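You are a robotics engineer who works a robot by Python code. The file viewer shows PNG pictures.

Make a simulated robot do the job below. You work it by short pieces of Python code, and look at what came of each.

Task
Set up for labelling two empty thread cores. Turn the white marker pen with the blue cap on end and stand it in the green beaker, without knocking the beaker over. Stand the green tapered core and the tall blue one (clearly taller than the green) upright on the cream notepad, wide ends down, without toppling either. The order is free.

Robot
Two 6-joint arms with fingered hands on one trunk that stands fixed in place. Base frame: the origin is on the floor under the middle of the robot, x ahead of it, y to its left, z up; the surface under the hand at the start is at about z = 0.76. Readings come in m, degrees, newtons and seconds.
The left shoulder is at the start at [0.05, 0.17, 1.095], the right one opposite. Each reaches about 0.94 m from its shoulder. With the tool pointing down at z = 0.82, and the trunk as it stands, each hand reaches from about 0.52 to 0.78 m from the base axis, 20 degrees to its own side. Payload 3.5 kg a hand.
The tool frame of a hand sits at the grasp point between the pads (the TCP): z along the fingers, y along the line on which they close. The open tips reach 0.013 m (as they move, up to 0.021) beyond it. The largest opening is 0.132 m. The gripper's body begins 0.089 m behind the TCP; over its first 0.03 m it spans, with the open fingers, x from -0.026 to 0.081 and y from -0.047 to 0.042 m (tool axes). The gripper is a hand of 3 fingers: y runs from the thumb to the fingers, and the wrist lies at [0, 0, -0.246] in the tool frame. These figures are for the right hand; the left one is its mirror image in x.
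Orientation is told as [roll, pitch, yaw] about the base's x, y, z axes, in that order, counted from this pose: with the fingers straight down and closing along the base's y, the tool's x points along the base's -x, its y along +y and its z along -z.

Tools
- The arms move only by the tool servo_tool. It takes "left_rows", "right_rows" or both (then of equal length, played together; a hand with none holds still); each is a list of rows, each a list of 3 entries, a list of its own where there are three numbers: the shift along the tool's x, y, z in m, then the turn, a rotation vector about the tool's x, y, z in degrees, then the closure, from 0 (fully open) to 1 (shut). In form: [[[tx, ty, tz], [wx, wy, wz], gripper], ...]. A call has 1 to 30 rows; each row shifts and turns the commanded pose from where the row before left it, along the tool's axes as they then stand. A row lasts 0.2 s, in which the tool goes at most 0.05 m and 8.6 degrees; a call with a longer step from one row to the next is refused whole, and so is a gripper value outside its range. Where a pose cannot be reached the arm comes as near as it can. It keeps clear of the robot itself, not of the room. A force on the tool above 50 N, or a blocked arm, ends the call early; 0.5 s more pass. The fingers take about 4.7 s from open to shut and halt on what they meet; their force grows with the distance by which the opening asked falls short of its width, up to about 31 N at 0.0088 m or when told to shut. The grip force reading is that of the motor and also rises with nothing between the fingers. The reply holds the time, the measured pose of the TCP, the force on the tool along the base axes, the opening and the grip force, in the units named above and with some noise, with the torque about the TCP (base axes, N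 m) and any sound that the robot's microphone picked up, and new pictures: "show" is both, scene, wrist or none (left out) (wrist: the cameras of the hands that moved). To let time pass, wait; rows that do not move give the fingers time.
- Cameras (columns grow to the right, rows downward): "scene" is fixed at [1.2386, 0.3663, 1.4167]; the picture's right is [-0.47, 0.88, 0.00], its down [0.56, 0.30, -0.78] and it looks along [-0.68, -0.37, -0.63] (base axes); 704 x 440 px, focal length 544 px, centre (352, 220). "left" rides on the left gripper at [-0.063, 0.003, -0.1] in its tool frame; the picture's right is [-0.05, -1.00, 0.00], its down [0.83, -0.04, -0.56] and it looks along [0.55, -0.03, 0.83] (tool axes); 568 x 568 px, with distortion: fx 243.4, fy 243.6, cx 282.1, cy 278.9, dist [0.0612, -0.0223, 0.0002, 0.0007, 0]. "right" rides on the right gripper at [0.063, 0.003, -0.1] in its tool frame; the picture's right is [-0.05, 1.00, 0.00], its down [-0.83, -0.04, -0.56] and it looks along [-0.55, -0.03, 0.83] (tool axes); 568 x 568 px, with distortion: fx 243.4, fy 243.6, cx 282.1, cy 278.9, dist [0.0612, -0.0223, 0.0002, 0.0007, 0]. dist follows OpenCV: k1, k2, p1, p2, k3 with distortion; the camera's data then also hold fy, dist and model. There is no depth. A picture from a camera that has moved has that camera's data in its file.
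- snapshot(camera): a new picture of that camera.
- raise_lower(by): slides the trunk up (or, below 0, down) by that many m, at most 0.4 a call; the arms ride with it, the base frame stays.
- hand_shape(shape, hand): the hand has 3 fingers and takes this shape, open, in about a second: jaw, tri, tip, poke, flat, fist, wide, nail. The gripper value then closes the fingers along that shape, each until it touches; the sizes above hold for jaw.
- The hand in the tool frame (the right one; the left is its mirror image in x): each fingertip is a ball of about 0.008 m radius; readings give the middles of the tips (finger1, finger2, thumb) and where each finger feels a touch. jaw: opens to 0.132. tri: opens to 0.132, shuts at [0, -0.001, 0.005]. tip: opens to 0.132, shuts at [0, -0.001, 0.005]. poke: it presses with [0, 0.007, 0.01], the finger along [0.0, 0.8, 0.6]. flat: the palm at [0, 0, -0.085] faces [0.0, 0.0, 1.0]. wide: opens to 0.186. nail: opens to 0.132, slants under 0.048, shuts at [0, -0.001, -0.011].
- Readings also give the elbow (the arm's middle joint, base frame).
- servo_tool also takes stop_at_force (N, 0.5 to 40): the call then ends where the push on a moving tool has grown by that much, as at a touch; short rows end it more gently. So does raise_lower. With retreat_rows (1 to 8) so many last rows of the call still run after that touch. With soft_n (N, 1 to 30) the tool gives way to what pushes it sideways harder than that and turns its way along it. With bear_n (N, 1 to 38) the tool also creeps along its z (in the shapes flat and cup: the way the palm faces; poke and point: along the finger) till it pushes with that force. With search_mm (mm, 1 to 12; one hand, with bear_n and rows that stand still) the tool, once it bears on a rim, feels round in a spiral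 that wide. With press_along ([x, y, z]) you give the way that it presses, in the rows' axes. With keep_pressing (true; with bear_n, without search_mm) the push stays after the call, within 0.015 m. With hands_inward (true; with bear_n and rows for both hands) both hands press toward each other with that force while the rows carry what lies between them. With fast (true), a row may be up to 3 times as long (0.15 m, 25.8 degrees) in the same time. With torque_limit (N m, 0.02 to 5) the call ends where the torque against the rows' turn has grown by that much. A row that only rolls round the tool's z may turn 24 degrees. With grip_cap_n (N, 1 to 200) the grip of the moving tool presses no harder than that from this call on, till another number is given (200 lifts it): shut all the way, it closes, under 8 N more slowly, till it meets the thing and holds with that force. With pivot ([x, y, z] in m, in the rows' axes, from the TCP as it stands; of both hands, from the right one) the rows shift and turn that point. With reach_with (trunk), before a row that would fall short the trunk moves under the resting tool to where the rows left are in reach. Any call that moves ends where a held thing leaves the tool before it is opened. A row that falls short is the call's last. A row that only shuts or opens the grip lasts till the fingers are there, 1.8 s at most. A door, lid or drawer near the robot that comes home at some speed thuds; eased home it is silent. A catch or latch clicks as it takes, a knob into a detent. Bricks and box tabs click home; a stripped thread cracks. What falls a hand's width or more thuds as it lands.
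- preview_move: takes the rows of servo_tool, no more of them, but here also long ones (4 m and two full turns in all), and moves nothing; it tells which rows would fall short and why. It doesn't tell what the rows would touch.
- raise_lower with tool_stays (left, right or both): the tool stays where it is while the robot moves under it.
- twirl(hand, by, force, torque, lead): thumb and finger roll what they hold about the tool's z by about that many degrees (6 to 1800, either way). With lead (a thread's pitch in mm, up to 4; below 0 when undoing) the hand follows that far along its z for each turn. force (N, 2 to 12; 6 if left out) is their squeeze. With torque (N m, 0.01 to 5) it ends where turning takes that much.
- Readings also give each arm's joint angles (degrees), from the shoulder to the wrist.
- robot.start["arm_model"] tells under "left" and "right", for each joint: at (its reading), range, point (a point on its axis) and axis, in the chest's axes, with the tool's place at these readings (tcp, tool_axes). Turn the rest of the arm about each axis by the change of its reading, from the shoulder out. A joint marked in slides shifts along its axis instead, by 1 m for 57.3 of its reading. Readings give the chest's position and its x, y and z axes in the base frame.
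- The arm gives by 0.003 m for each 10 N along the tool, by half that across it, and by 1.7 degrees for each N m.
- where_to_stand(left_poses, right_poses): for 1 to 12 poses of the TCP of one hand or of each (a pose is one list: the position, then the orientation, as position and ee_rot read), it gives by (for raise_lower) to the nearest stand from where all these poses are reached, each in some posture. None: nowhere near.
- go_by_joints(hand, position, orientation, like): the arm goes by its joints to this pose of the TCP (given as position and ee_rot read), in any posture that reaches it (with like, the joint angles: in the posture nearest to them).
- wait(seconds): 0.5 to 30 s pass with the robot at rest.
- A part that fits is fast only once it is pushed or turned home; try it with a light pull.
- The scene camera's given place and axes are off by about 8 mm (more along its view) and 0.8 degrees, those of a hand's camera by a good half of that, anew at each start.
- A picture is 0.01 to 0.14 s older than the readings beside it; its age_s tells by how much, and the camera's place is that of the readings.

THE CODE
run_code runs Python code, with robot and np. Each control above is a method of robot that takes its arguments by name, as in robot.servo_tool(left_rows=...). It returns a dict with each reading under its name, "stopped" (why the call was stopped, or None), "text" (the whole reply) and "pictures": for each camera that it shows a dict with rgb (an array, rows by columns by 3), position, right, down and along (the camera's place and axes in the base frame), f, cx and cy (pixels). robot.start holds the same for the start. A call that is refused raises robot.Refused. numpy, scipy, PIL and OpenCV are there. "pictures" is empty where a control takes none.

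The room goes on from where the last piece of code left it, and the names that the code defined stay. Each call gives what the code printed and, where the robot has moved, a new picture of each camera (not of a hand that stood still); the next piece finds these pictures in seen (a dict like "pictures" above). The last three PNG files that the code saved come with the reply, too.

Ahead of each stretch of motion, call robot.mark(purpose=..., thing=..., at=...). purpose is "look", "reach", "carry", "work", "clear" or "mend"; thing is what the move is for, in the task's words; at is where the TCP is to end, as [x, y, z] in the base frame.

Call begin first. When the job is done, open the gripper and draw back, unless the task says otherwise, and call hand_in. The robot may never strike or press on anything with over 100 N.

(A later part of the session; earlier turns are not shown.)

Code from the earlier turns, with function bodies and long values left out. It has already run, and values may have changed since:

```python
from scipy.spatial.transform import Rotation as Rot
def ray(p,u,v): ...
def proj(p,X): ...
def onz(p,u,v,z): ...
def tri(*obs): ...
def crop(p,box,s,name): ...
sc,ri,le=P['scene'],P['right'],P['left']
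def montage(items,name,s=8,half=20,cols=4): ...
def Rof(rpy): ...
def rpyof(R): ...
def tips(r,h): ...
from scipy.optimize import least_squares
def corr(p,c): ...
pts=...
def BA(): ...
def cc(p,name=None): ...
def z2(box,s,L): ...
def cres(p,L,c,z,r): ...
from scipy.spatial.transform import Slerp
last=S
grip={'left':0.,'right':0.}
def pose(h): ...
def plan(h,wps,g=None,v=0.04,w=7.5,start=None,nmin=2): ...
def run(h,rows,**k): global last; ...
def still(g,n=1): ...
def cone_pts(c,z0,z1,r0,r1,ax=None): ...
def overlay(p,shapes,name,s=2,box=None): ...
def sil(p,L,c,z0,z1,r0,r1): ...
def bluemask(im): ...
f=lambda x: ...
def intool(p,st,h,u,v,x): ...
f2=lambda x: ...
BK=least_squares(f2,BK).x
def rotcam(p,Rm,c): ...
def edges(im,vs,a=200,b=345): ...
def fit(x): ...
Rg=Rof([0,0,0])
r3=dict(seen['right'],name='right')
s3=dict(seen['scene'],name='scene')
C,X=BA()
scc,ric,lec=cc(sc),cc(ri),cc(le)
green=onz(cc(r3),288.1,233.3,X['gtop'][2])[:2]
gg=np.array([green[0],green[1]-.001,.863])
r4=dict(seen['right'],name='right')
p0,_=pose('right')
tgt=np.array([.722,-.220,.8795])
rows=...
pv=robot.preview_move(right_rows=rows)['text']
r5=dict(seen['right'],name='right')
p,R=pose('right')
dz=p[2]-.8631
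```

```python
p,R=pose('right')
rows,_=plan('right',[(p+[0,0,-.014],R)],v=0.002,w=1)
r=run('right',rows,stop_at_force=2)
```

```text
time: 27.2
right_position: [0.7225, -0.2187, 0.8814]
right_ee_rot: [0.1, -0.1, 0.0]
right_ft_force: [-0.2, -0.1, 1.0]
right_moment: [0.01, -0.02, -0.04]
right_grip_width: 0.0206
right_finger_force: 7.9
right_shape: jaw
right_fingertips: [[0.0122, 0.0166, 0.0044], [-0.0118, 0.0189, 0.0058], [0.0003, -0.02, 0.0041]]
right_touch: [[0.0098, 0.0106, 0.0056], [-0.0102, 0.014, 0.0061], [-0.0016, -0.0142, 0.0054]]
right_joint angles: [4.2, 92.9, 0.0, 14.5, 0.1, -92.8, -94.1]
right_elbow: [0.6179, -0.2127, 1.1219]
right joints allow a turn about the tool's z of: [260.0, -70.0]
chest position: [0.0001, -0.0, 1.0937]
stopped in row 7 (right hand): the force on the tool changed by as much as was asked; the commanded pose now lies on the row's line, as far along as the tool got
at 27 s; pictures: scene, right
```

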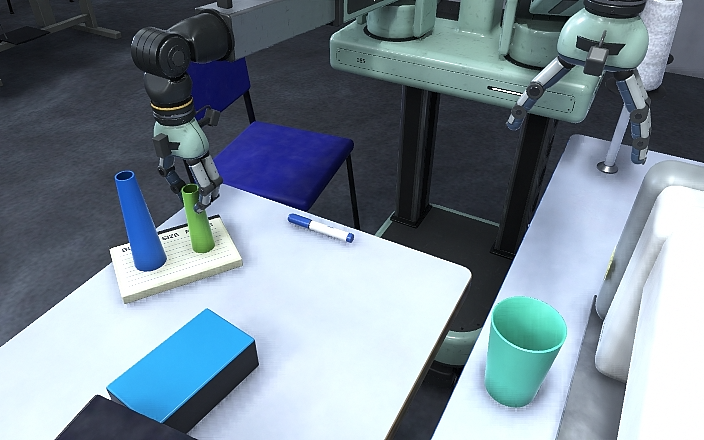

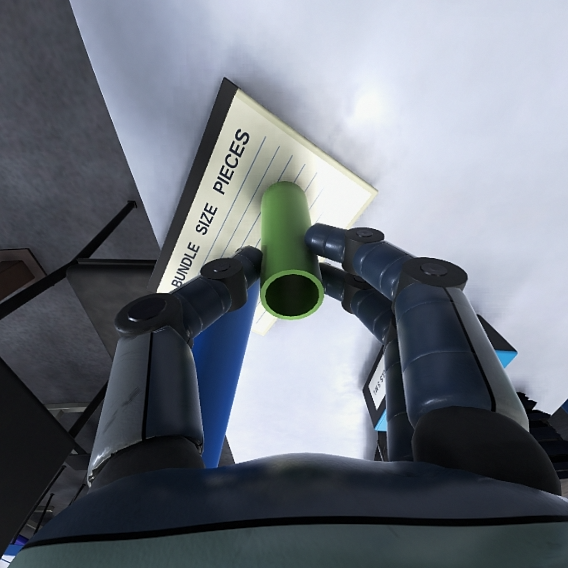

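```python
st5=last; r5=dict(seen['right'],name='right')
p,R=pose('right'); park=np.array([.62,-.28,1.02])
robot.mark(purpose='clear',thing='green tapered core',at=park.tolist())
grip['right']=0.55
rows,_=plan('right',[(p+[0,0,.05],Rg),(park,Rg)],g=0.3,v=0.028)
r=run('right',still(0.55,1)+rows)
for u,v,x in [(364,234,.021),(432,271,.022),(222,267,.0095),(146,313,.011)]: print(intool(cc(r5),st5,'right',u,v,x))
```

```text
time: 30.6
right_position: [0.6189, -0.2825, 1.0204]
right_ee_rot: [0.1, -0.1, 0.0]
right_ft_force: [0.3, 0.2, -0.4]
right_moment: [0.01, -0.03, -0.02]
right_grip_width: 0.0901
right_finger_force: 0.1
right_shape: jaw
right_fingertips: [[0.0109, 0.0542, 0.0048], [-0.0121, 0.0532, 0.0054], [0.0001, -0.0546, 0.0043]]
right_joint angles: [11.2, 106.5, 0.0, 10.5, 0.1, -106.4, -101.1]
right_elbow: [0.5247, -0.2659, 1.2378]
right joints allow a turn about the tool's z of: [270.0, -70.0]
chest position: [0.0001, -0.0, 1.0938]
[ 0.021   0.034  -0.0021]
[ 0.022   0.0461 -0.0367]
[ 0.0095 -0.0325 -0.0061]
[ 0.011  -0.0525 -0.039 ]
at 31 s; pictures: scene, right
```

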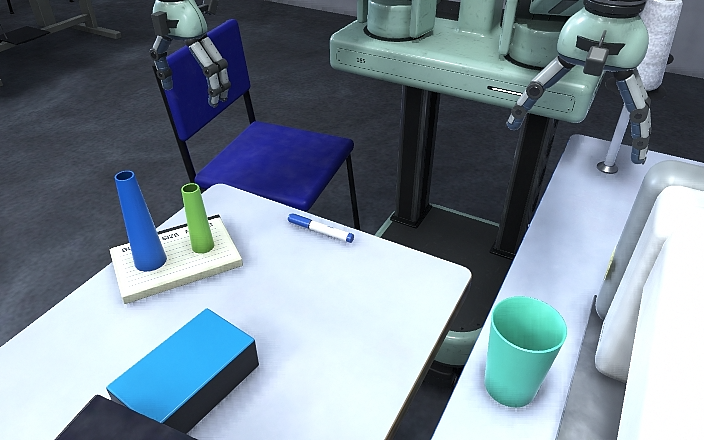

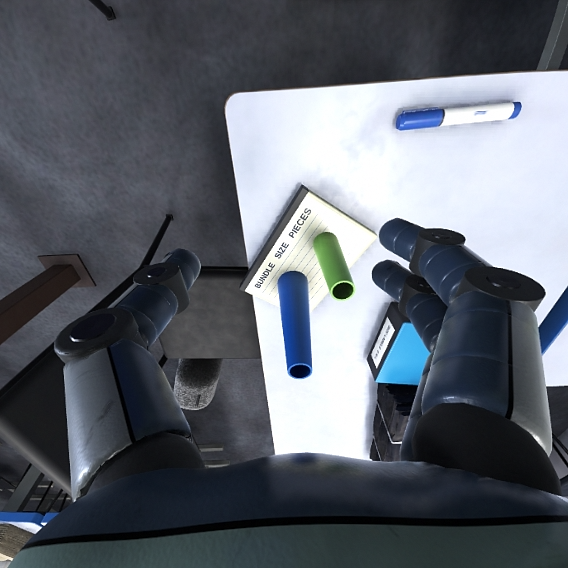

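```python
from scipy.optimize import minimize
def handballs(extra=0.):
    B=[]
    for x,sg in [(.012,1),(-.012,1),(0,-1)]:
        J=np.array([[.0155+extra,.005,.009],[.032+extra*.8,-.008,.0125],[.050+extra*.4,-.039,.014],[.025,-.089,.014]])
        for a,b in zip(J[:-1],J[1:]):
            for t in np.linspace(0,1,6):
                y,z,r_=a+(b-a)*t; B.append([x,sg*y,z,r_])
    B+=[[0,0,-.125,.045],[-.065,0,-.105,.022],[.05,0,-.11,.02],[0,0,-.18,.04],[0,0,-.246,.05]]
    return np.array(B)
HB=np.r_[handballs(),handballs(.005)]
def clearance(p,R):
    Q=p+HB[:,:3]@R.T; rr=np.linalg.norm(Q[:,:2]-BK[:2],axis=1); q=np.c_[rr,Q[:,2]]
    a=np.array([.0334,.758]);b=np.array([.045,.889]);t=np.clip((q-a)@(b-a)/((b-a)@(b-a)),0,1)
    return (np.linalg.norm(q-a-t[:,None]*(b-a),axis=1)-HB[:,3]-.001).min()
for phi in [0,10,15,20,25]:
    best=None; d=np.array([-np.cos(np.radians(phi)),0,np.sin(np.radians(phi))])
    for lean in [0,5,10,15,20,25]:
      R=Rot.from_euler('x',90-phi-lean,degrees=True).as_matrix()@Rof([0,0,-90])
      for cx in [0,-.005,-.01,-.015]:
        for cy in [0,.005,.01,.015,.02,.025]:
            for z in np.arange(.89,.95,.001):
                p=np.r_[BK[:2]+[cx,cy],z]
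                if clearance(p,R)>.004:break
            g=p+R[:,2]*.005; b=g+R@d*.117
            if np.linalg.norm(b[:2]-BK[:2])>.022 or np.linalg.norm(g[:2]-BK[:2])>.034: continue
            if best is None or b[2]<best[0]: best=(round(b[2],4),lean,cx,cy,round(z,3))
    print(phi,best)
r6=dict(seen['right'],name='right')
print(onz(cc(r4),164,86,.768),onz(cc(r3),191.7,89.2,.768),onz(cc(r3),87,97.1,.768),onz(cc(r4),28,97.5,.768))
```

```text
0 (np.float64(0.7943), 20, -0.015, 0.02, np.float64(0.906))
10 (np.float64(0.7891), 10, -0.015, 0.025, np.float64(0.906))
15 (np.float64(0.7877), 10, -0.015, 0.02, np.float64(0.905))
20 (np.float64(0.7863), 10, -0.01, 0.015, np.float64(0.904))
25 (np.float64(0.7849), 5, -0.01, 0.015, np.float64(0.904))
[ 0.5636 -0.0023  0.768 ] [ 0.5651 -0.004   0.768 ] [ 0.5668 -0.0923  0.768 ] [ 0.5655 -0.0915  0.768 ]
at 31 s; pictures: none, as the robot has not moved
```

```python
Rpen=Rot.from_euler('z',1.3,degrees=True).as_matrix()@Rot.from_euler('y',-2,degrees=True).as_matrix()@Rot.from_euler('x',-10,degrees=True).as_matrix()@Rof([0,0,-90])
print(Rpen)
pg=np.array([.5650,-.0225,.769])-Rpen[:,2]*.005
rows,_=plan('left',[(pg+[0,.02,.09],Rpen),(pg+[0,.003,.035],Rpen)],g=0.68,v=.036,w=7)
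pv=robot.preview_move(left_rows=rows)['text'];print(len(rows),pv)
assert pv.startswith('every')
robot.mark(purpose='reach',thing='white marker pen with the blue cap',at=pg.tolist())
r=run('left',rows)
```

```text
[[-0.0163  0.9991  0.0383]
 [ 0.9847  0.0227 -0.1728]
 [-0.1735  0.0349 -0.9842]]
15 every row is in reach
left fingertips at the last pose, as now bent (base frame): [[0.639, -0.03, 0.808], [0.639, -0.006, 0.804], [0.49, -0.021, 0.802]]
time: 35.0
left_position: [0.5651, -0.0182, 0.8081]
left_ee_rot: [2.0, -10.0, -88.8]
left_ft_force: [0.2, 0.1, 0.1]
left_moment: [0.0, -0.01, -0.03]
left_grip_width: 0.0434
left_finger_force: 0.1
left_shape: jaw
left_fingertips: [[-0.0121, 0.0295, 0.0051], [0.0124, 0.0283, 0.0047], [-0.0004, -0.0306, 0.0042]]
left_joint angles: [-16.1, 85.3, 0.0, 6.1, 9.1, -80.4, 16.2]
left_elbow: [0.4561, 0.0496, 1.0592]
left joints allow a turn about the tool's z of: [180.0, -150.0]
chest position: [-0.0, -0.0004, 1.0938]
at 35 s; pictures: scene, left
```

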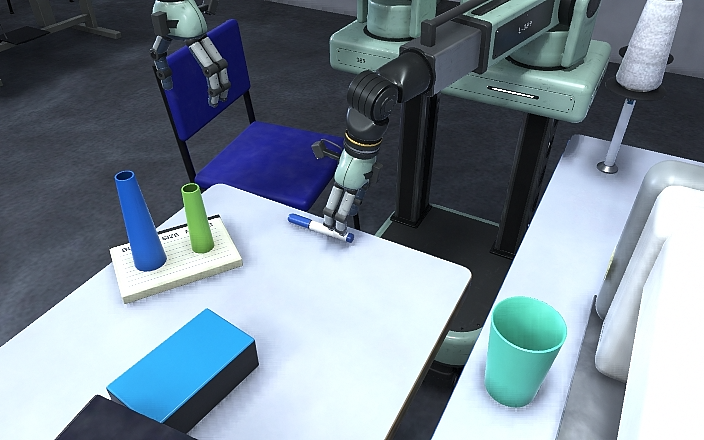

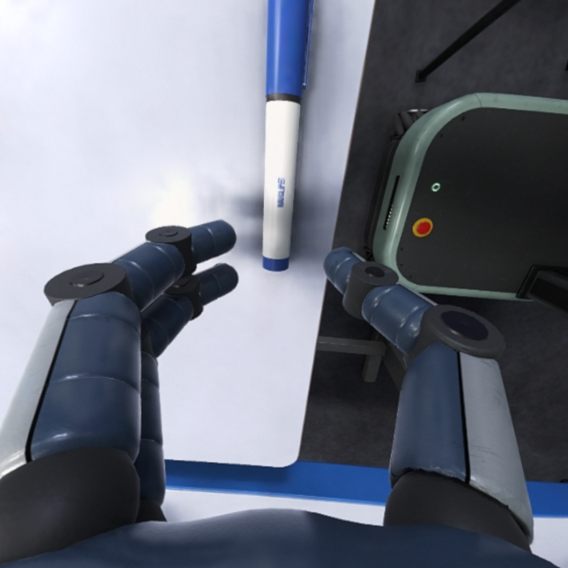

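```python
l1=dict(seen['left'],name='left'); s6=dict(seen['scene'],name='scene'); tl1=tips(last,'left')
montage([(l1,*proj(cc(l1),X[n])) for n in ['butt','capj']]+[(l1,*proj(cc(l1),t)) for t in tl1]+[(s6,*proj(scc,t)) for t in tl1],'b.png',s=6,half=26)
for c in [cc(l1),l1]: print(onz(c,275.5,264.5,.7675),onz(c,283,103,.7675))
```

```text
[ 0.5656 -0.0042  0.7675] [ 0.5674 -0.0893  0.7675]
[ 0.5675 -0.0066  0.7675] [ 0.5693 -0.0941  0.7675]
at 35 s; pictures: b.png
```

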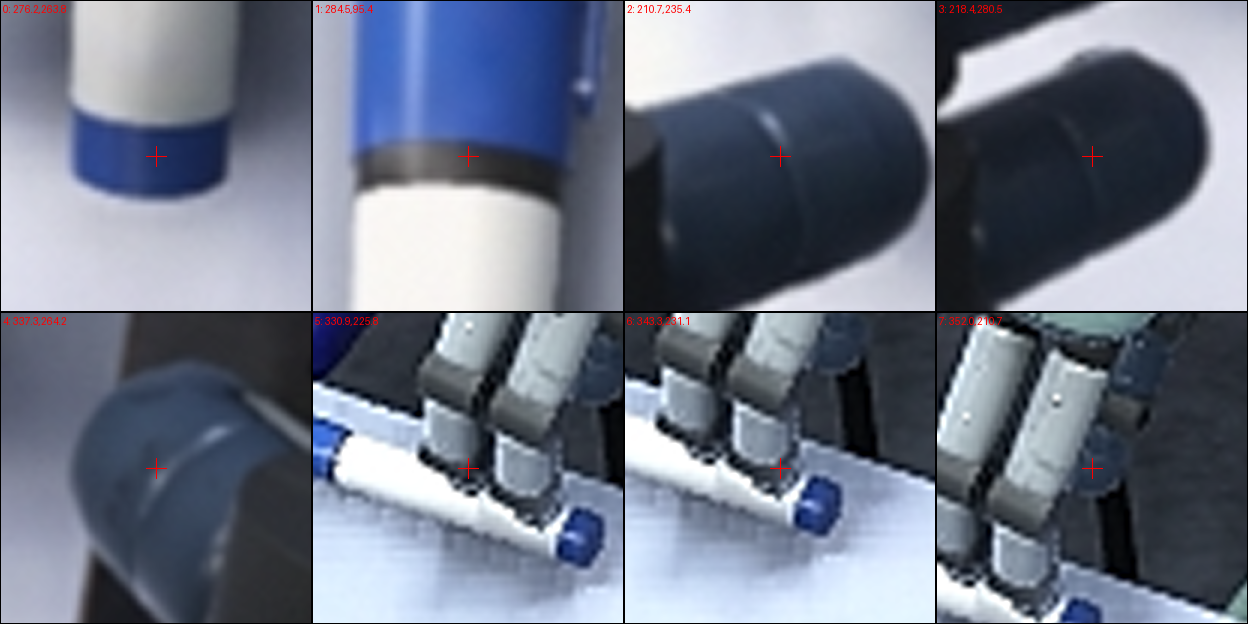

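```python
pg=np.array([.5663,-.0238,.7665])-Rpen[:,2]*.005
robot.mark(purpose='reach',thing='white marker pen with the blue cap',at=pg.tolist())
p,R=pose('left'); zs=[.006,.006,.006,.005,.004,.003,.002,.0015,.0015,.0015]
D=pg-p; print(D)
rows=[]
for i,dz in enumerate(zs):
    d=np.r_[D[:2]/5*(i<5),D[2]*dz/sum(zs)]
    rows.append([(R.T@d).tolist(),[0,0,0],min(.76,.68+.02*(i+1))])
r=run('left',rows,stop_at_force=2)
print(tips(last,'left'))
```

```text
[ 0.001  -0.0047 -0.0367]
time: 37.5
left_position: [0.5657, -0.0234, 0.7776]
left_ee_rot: [2.1, -10.0, -88.9]
left_ft_force: [0.8, 0.1, 0.6]
left_moment: [0.0, 0.0, 0.03]
left_grip_width: 0.0313
left_finger_force: 0.2
left_shape: jaw
left_fingertips: [[-0.0123, 0.0239, 0.0054], [0.0119, 0.0238, 0.0052], [-0.0001, -0.0252, 0.0042]]
left_touch: [-, [0.0161, 0.023, 0.0139], -]
left_joint angles: [-16.5, 81.9, 0.0, 6.5, 9.1, -77.0, 16.1]
left_elbow: [0.4617, 0.0467, 1.0341]
left joints allow a turn about the tool's z of: [180.0, -150.0]
chest position: [-0.0, -0.0004, 1.0937]
stopped in row 10 (left hand): the force on the tool changed by as much as was asked; the commanded pose now lies on the row's line, as far along as the tool got
[[ 0.59   -0.0358  0.7753]
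 [ 0.5895 -0.012   0.7713]
 [ 0.5407 -0.0249  0.7726]]
at 38 s; pictures: scene, left
```

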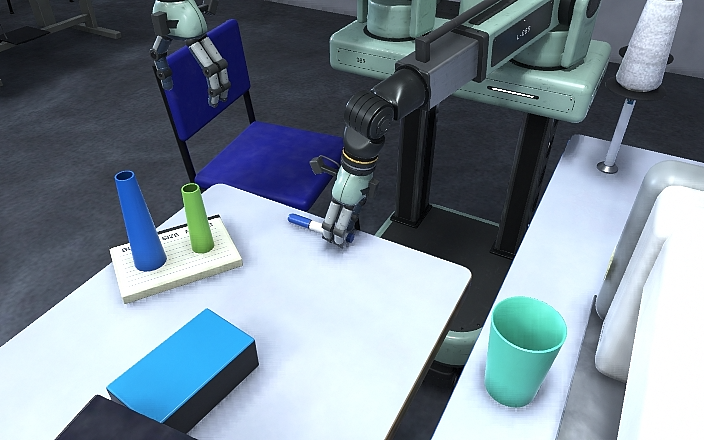

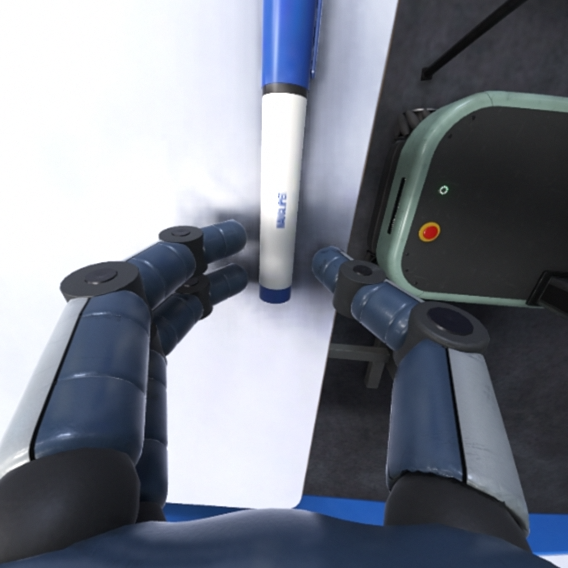

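```python
l2=dict(seen['left'],name='left'); st_l2=last
r=run('left',still(1.0,2),grip_cap_n=9)
```

```text
time: 39.1
left_position: [0.5658, -0.0235, 0.7777]
left_ee_rot: [2.1, -10.0, -88.9]
left_ft_force: [0.6, 0.3, -0.2]
left_mean force: [0.37, 0.05, 0.95]
left_moment: [-0.03, 0.0, -0.01]
left_grip_width: 0.0125
left_finger_force: 9.1
left_shape: jaw
left_fingertips: [[-0.0125, 0.0145, 0.005], [0.011, 0.0139, 0.0043], [-0.0002, -0.0144, 0.0045]]
left_touch: [[-0.0106, 0.0078, 0.0075], [0.0119, 0.0089, 0.0043], [0.0001, -0.0078, 0.0058]]
left_joint angles: [-16.5, 81.9, 0.0, 6.5, 9.2, -77.0, 16.1]
left_elbow: [0.4617, 0.0467, 1.0341]
left joints allow a turn about the tool's z of: [180.0, -150.0]
chest position: [-0.0, -0.0004, 1.0937]
at 39 s; pictures: scene, left
```

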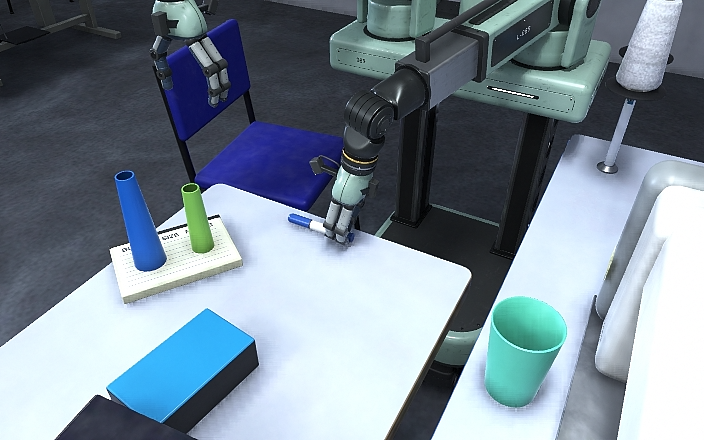

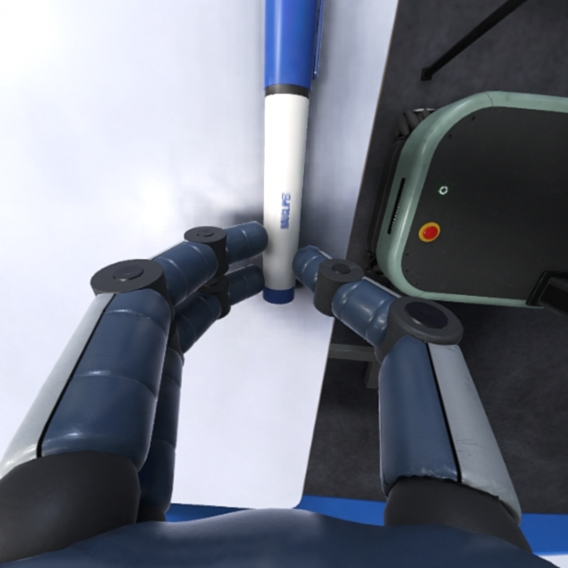

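```python
l3=dict(seen['left'],name='left'); st_l3=last
Rz=Rot.from_euler('z',-20,degrees=True).as_matrix()
Rrel=Rz@Rot.from_euler('x',69,degrees=True).as_matrix()@Rof([0,0,-90])
prel=np.r_[BK[:2],.908]+Rz@[-.008,.018,0]
p,R=pose('left'); sl=Slerp([0,1],Rot.from_matrix([R,Rrel]))
full,_=plan('left',[(p+[0,0,.03],R),([.585,.01,.86],sl(.15).as_matrix()),([.68,.22,1.035],sl(.85).as_matrix()),(prel+[0,0,.128],Rrel),(prel,Rrel)],v=.045,w=8)
pv=robot.preview_move(left_rows=full)['text'];print(len(full),pv,prel)
assert pv.startswith('every')
robot.mark(purpose='carry',thing='white marker pen with the blue cap',at=prel.tolist())
rows,_=plan('left',[(p+[0,0,.025],R),([.585,.01,.86],sl(.15).as_matrix())],v=.014,w=4)
r=run('left',rows)
```

```text
21 every row is in reach
left fingertips at the last pose, as now bent (base frame): [[0.746, 0.352, 0.893], [0.749, 0.36, 0.916], [0.721, 0.364, 0.905]] [0.7316 0.357  0.908 ]
time: 41.2
left_position: [0.5866, 0.0099, 0.8575]
left_ee_rot: [3.5, 1.9, -91.5]
left_ft_force: [0.2, -0.5, -1.2]
left_moment: [0.02, -0.02, 0.02]
left_grip_width: 0.0128
left_finger_force: 8.7
left_shape: jaw
left_fingertips: [[-0.0125, 0.0145, 0.005], [0.011, 0.0139, 0.0043], [0.0012, -0.0161, 0.0043]]
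left_touch: [[-0.0113, 0.0081, 0.0075], [0.011, 0.0076, 0.0051], [0.0005, -0.0078, 0.0058]]
left_joint angles: [-17.8, 91.0, 0.0, 7.2, -2.8, -88.1, 16.3]
left_elbow: [0.4772, 0.0333, 1.1038]
left joints allow a turn about the tool's z of: [180.0, -150.0]
chest position: [0.0005, -0.0001, 1.0949]
at 41 s; pictures: scene, left
```

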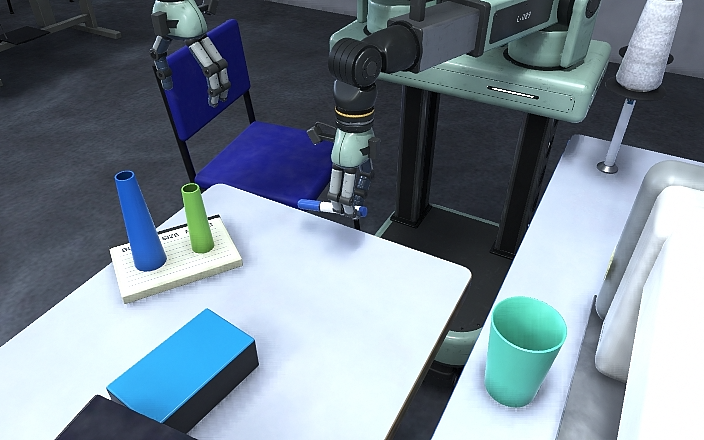

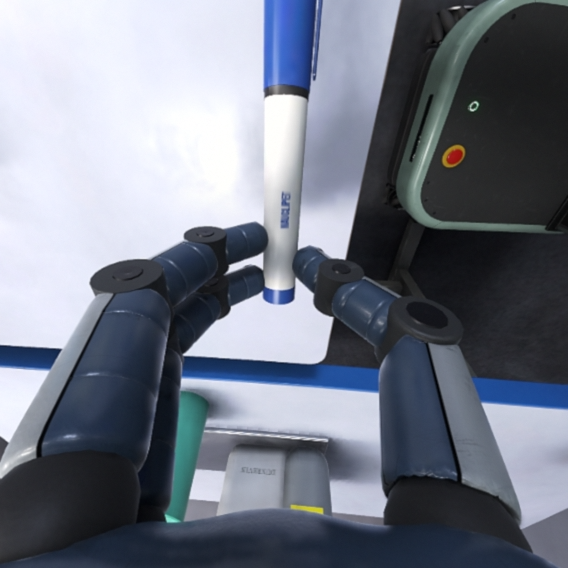

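```python
p,R=pose('left'); sl=Slerp([0,1],Rot.from_matrix([R,Rrel]))
Rg_=Rof(st_l3['left_ee_rot']); ptip=Rg_.T@(np.array([.568,-.139,.7705])-st_l3['left_position']); pbutt=Rg_.T@(np.array([.5655,-.005,.770])-st_l3['left_position']); print(ptip,pbutt)
above=prel+[.004,0,.125]
rows,path=plan('left',[([.68,.22,1.03],sl(.8).as_matrix()),(above,Rrel)],v=.028,w=6)
for a,b in path:
    t=a+b@ptip; dist=np.linalg.norm(t[:2]-BK[:2]); assert t[2]>.80 and (dist>.09 or t[2]>.908),(t,dist); assert clearance(a,b)>.02
pv=robot.preview_move(left_rows=rows)['text'];print(len(rows),pv,t)
assert pv.startswith('every')
r=run('left',rows)
```

```text
[-0.1125 -0.001   0.0271] [ 0.0196 -0.0001  0.0044]
17 every row is in reach
left fingertips at the last pose, as now bent (base frame): [[0.749, 0.352, 1.021], [0.751, 0.36, 1.043], [0.722, 0.365, 1.032]] [0.7295 0.3432 0.9182]
time: 45.2
left_position: [0.7354, 0.3588, 1.033]
left_ee_rot: [-0.2, 69.1, -110.4]
left_ft_force: [-0.3, 0.8, 0.5]
left_moment: [0.0, 0.0, -0.02]
left_grip_width: 0.0128
left_finger_force: 9.1
left_shape: jaw
left_fingertips: [[-0.0125, 0.0145, 0.005], [0.011, 0.0139, 0.0043], [0.0012, -0.0161, 0.0043]]
left_touch: [[-0.0108, 0.008, 0.0062], [0.0109, 0.0082, 0.0046], [0.0001, -0.0077, 0.006]]
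left_joint angles: [-2.6, 92.6, 0.0, 10.7, -67.5, -74.6, -9.0]
left_elbow: [0.5543, 0.1479, 1.1187]
left joints allow a turn about the tool's z of: [160.0, -180.0]
chest position: [0.0006, 0.0002, 1.0949]
at 45 s; pictures: scene, left
```

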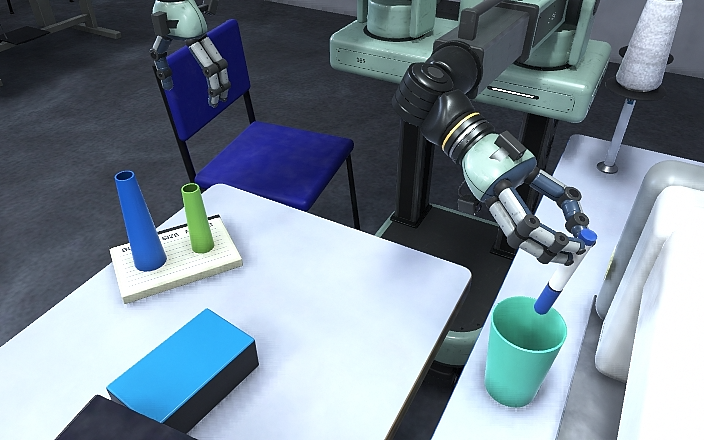

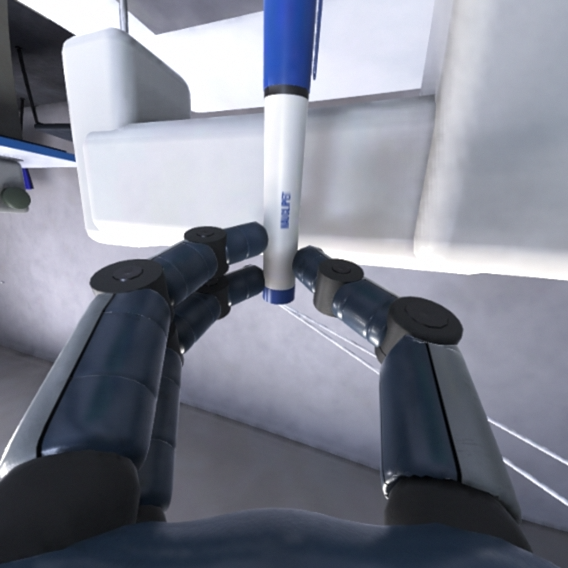

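```python
s7=dict(seen['scene'],name='scene'); p,R=pose('left')
BK2=least_squares(f2,BK).x;print(BK,BK2)
print(p+R@ptip,proj(scc,p+R@ptip),proj(scc,p+R@pbutt))
overlay(cc(s7),[[p+R@ptip,p+R@pbutt],cone_pts(BK2,BK2[2],BK2[2],BK2[3],BK2[3]),[np.r_[BK2[:2],.89],np.r_[BK2[:2],.92]]],'a.png',s=5,box=(460,190,640,420))
```

```text
[0.7329 0.3373 0.8898 0.046  0.7561 0.0344] [0.73   0.3369 0.8872 0.0461 0.754  0.0348]
[0.7292 0.3453 0.9182] [540.4876 307.5547] [588.8137 235.6594]
at 45 s; pictures: a.png
```

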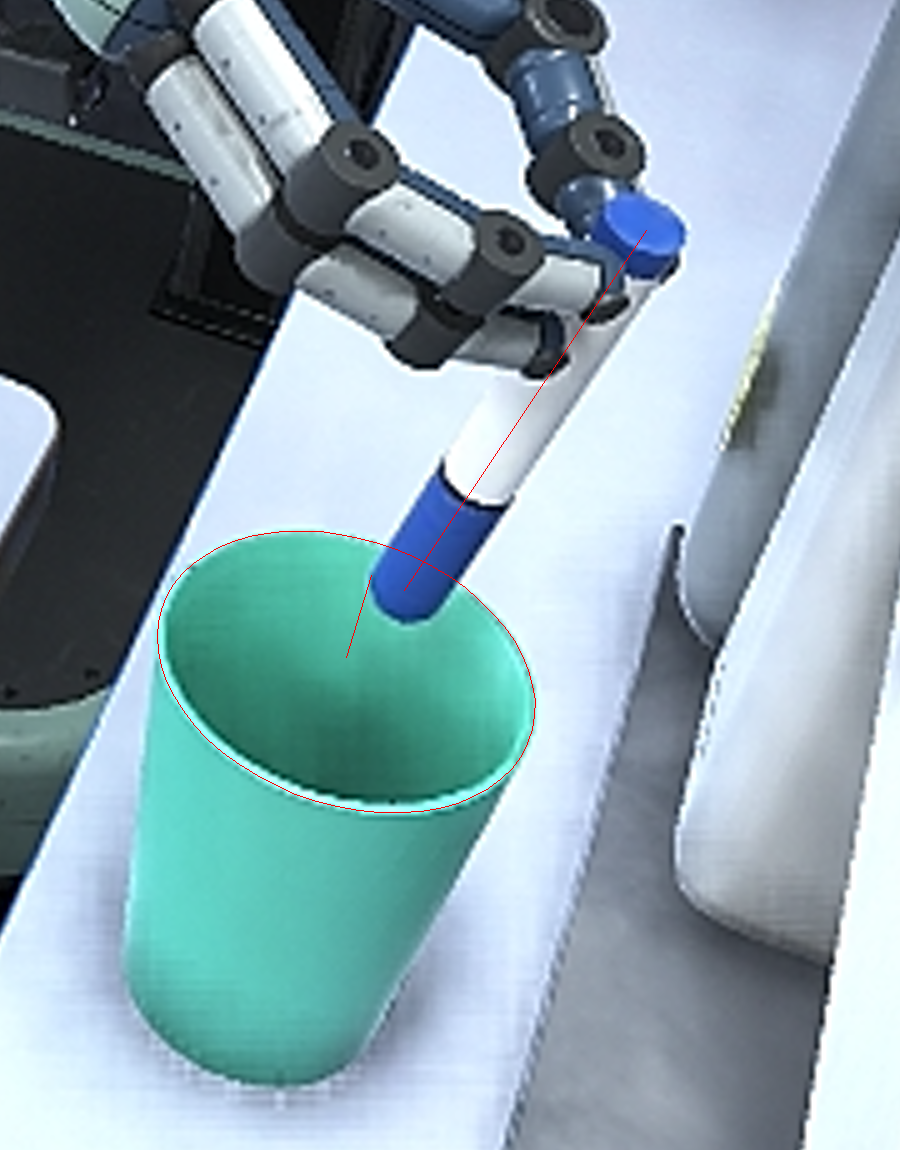

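```python
prel=np.array([.7305,.3525,.914])
robot.mark(purpose='carry',thing='white marker pen with the blue cap',at=prel.tolist())
print(clearance(prel,R))
rows,_=plan('left',[(prel,R)],v=.014)
r=run('left',rows)
```

```text
0.008652076030294897
time: 47.6
left_position: [0.7309, 0.3497, 0.9144]
left_ee_rot: [0.9, 68.9, -109.4]
left_ft_force: [0.4, 0.3, -0.6]
left_moment: [0.0, 0.0, 0.02]
left_grip_width: 0.0118
left_finger_force: 9.0
left_shape: jaw
left_fingertips: [[-0.0125, 0.0145, 0.005], [0.0118, 0.0143, 0.0056], [-0.0002, -0.0141, 0.0043]]
left_touch: [[-0.0113, 0.0083, 0.0067], [0.011, 0.0075, 0.0052], [-0.0004, -0.0074, 0.0061]]
left_joint angles: [-3.4, 81.4, 0.0, 10.8, -70.6, -71.2, 2.5]
left_elbow: [0.5486, 0.1402, 1.0197]
left joints allow a turn about the tool's z of: [170.0, -170.0]
chest position: [0.0006, 0.0002, 1.0949]
at 48 s; pictures: scene, left
```

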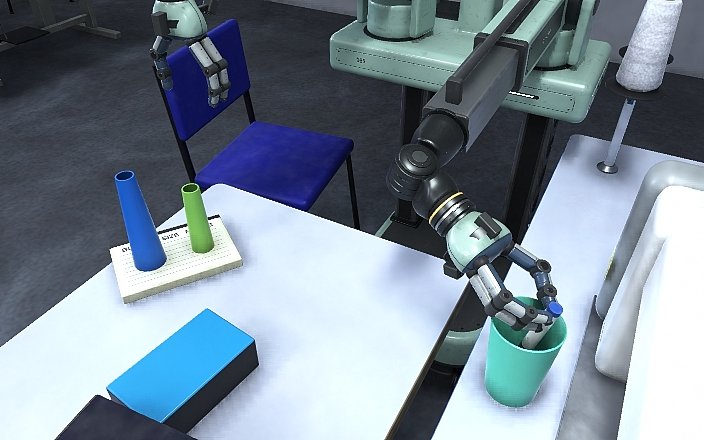

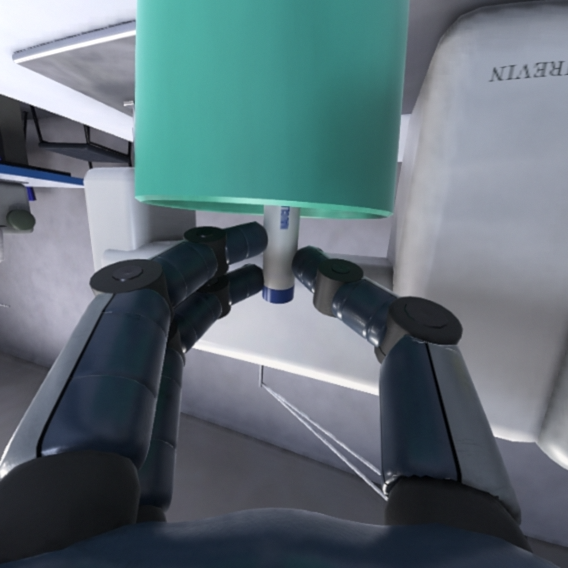

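```python
p,R=pose('left'); e=p+[0,0,-.008]
robot.mark(purpose='carry',thing='white marker pen with the blue cap',at=e.tolist())
rows,_=plan('left',[(e,R)],v=.003)
r=run('left',rows)
robot.mark(purpose='clear',thing='white marker pen with the blue cap',at=e.tolist())
r=run('left',[[[0,0,0],[0,0,0],g] for g in [.92,.89,.86,.83,.80,.76,.72,.70]])
```

```text
time: 48.7
left_position: [0.7309, 0.3517, 0.9081]
left_ee_rot: [0.6, 69.1, -109.7]
left_ft_force: [-0.9, 0.1, 0.2]
left_moment: [0.0, -0.02, -0.03]
left_grip_width: 0.0119
left_finger_force: 9.0
left_shape: jaw
left_fingertips: [[-0.0125, 0.0145, 0.005], [0.0118, 0.0144, 0.0052], [-0.0002, -0.0141, 0.0043]]
left_touch: [[-0.0108, 0.0084, 0.0081], [0.0108, 0.0081, 0.0049], [0.0008, -0.0075, 0.0052]]
left_joint angles: [-3.3, 80.7, 0.0, 10.9, -70.8, -70.9, 3.1]
left_elbow: [0.5531, 0.1435, 1.0129]
left joints allow a turn about the tool's z of: [170.0, -170.0]
chest position: [0.0006, 0.0002, 1.0949]
time: 51.6
left_position: [0.7309, 0.3517, 0.9081]
left_ee_rot: [0.7, 68.9, -109.7]
left_ft_force: [-0.6, -0.4, -0.8]
left_mean force: [-0.08, -0.03, -0.08]
left_moment: [0.01, 0.0, 0.01]
left_grip_width: 0.038
left_finger_force: 0.0
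left_shape: jaw
left_fingertips: [[-0.012, 0.0266, 0.0057], [0.0117, 0.0275, 0.0056], [0.0004, -0.0281, 0.0042]]
left_joint angles: [-3.3, 80.7, 0.0, 10.9, -70.8, -70.9, 3.1]
left_elbow: [0.5531, 0.1435, 1.0129]
left joints allow a turn about the tool's z of: [170.0, -170.0]
chest position: [0.0006, 0.0002, 1.0949]
at 52 s; pictures: scene, left
```

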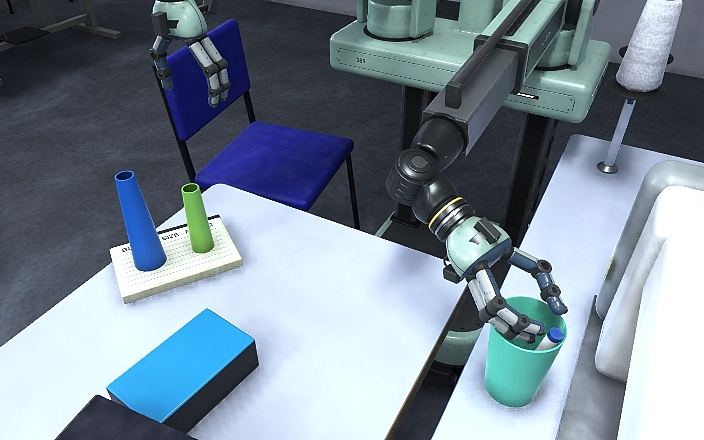

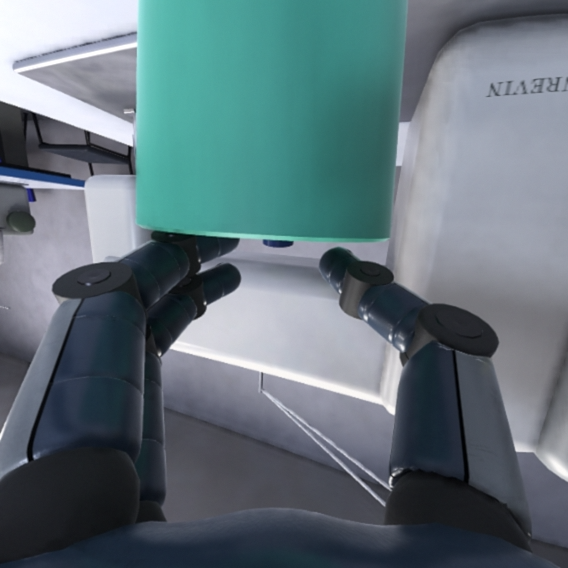

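```python
p,R=pose('left'); e=np.array([.68,.24,1.03])
robot.mark(purpose='clear',thing='green beaker',at=e.tolist())
rows,_=plan('left',[(p+[0,0,.035],R),(e,R)],g=0.3,v=.025)
for x in rows[:2]: x[2]=0.70
r=run('left',rows)
fin=robot.snapshot(camera='scene')['pictures']['scene']; fr=robot.snapshot(camera='right')['pictures']['right']
print('blue top',tri((cc(fin,'scene'),124,175.5),(cc(fr,'right'),298.5,370.5)),'green top',tri((cc(fin,'scene'),189.5,186.5),(cc(fr,'right'),343,290.5)))
print('pen top',onz(cc(fin,'scene'),556,333,.893))
overlay(cc(fin,'scene'),[cone_pts(BK2,BK2[2],BK2[2],BK2[3],BK2[3]),[X[n] for n in ['p0','p1','p2','p3']]],'a.png',s=2)
```

```text
time: 54.2
left_position: [0.6808, 0.2373, 1.0283]
left_ee_rot: [0.7, 69.0, -109.7]
left_ft_force: [-0.8, 0.9, -0.5]
left_moment: [0.02, 0.0, -0.02]
left_grip_width: 0.0916
left_finger_force: 0.1
left_shape: jaw
left_fingertips: [[-0.0115, 0.0543, 0.0061], [0.0118, 0.0541, 0.005], [0.0005, -0.055, 0.0039]]
left_joint angles: [-15.0, 92.3, 0.0, 8.6, -68.7, -85.8, -3.8]
left_elbow: [0.5043, 0.0474, 1.1147]
left joints allow a turn about the tool's z of: [160.0, -170.0]
chest position: [0.0005, -0.0, 1.0949]
blue top (array([ 0.7937, -0.2749,  0.9518]), [0.0004, 0.0004]) green top (array([ 0.7196, -0.221 ,  0.904 ]), [0.0012, 0.0012])
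pen top [0.7363 0.3712 0.893 ]
at 54 s; pictures: scene, left, a.png
```

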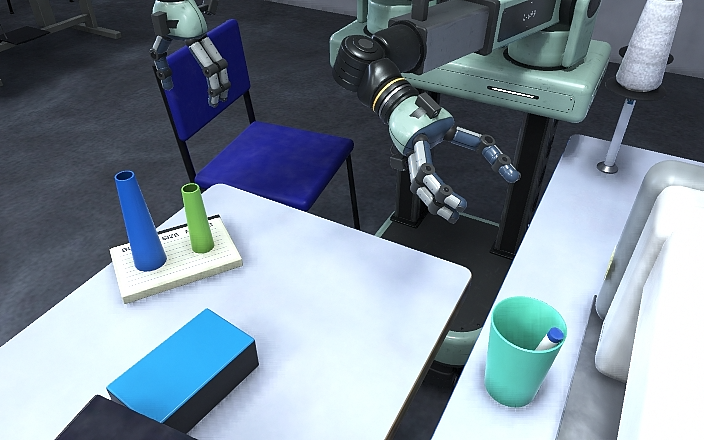

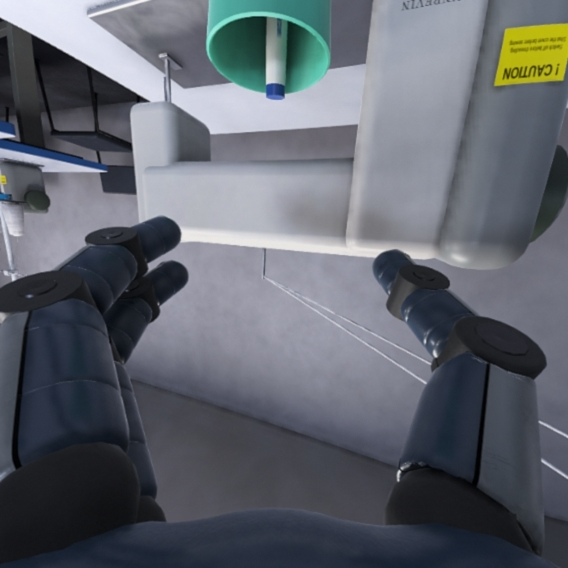

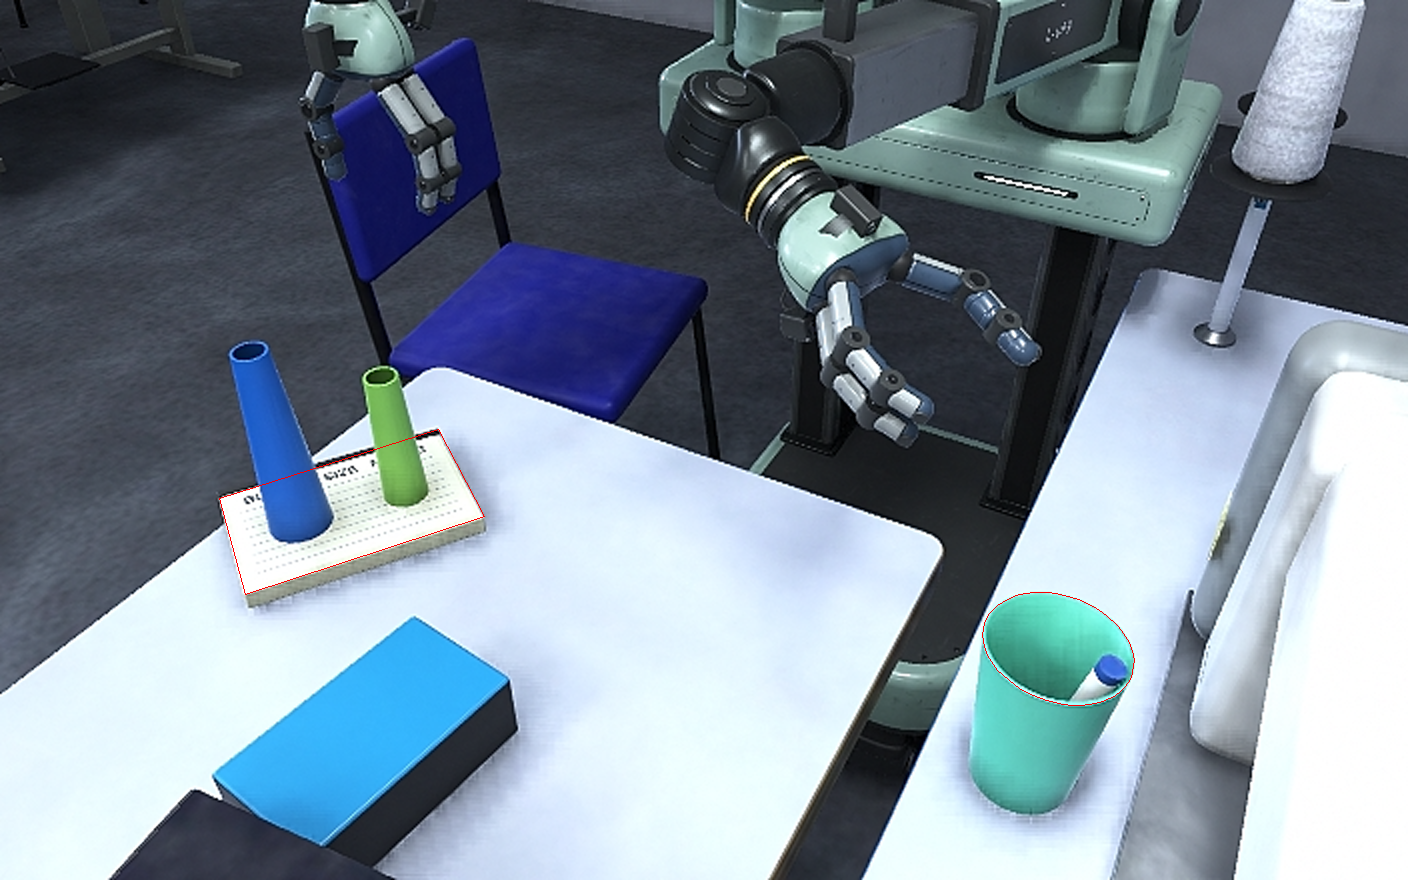

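Request:
hand_in()

```text
Handed in.
```

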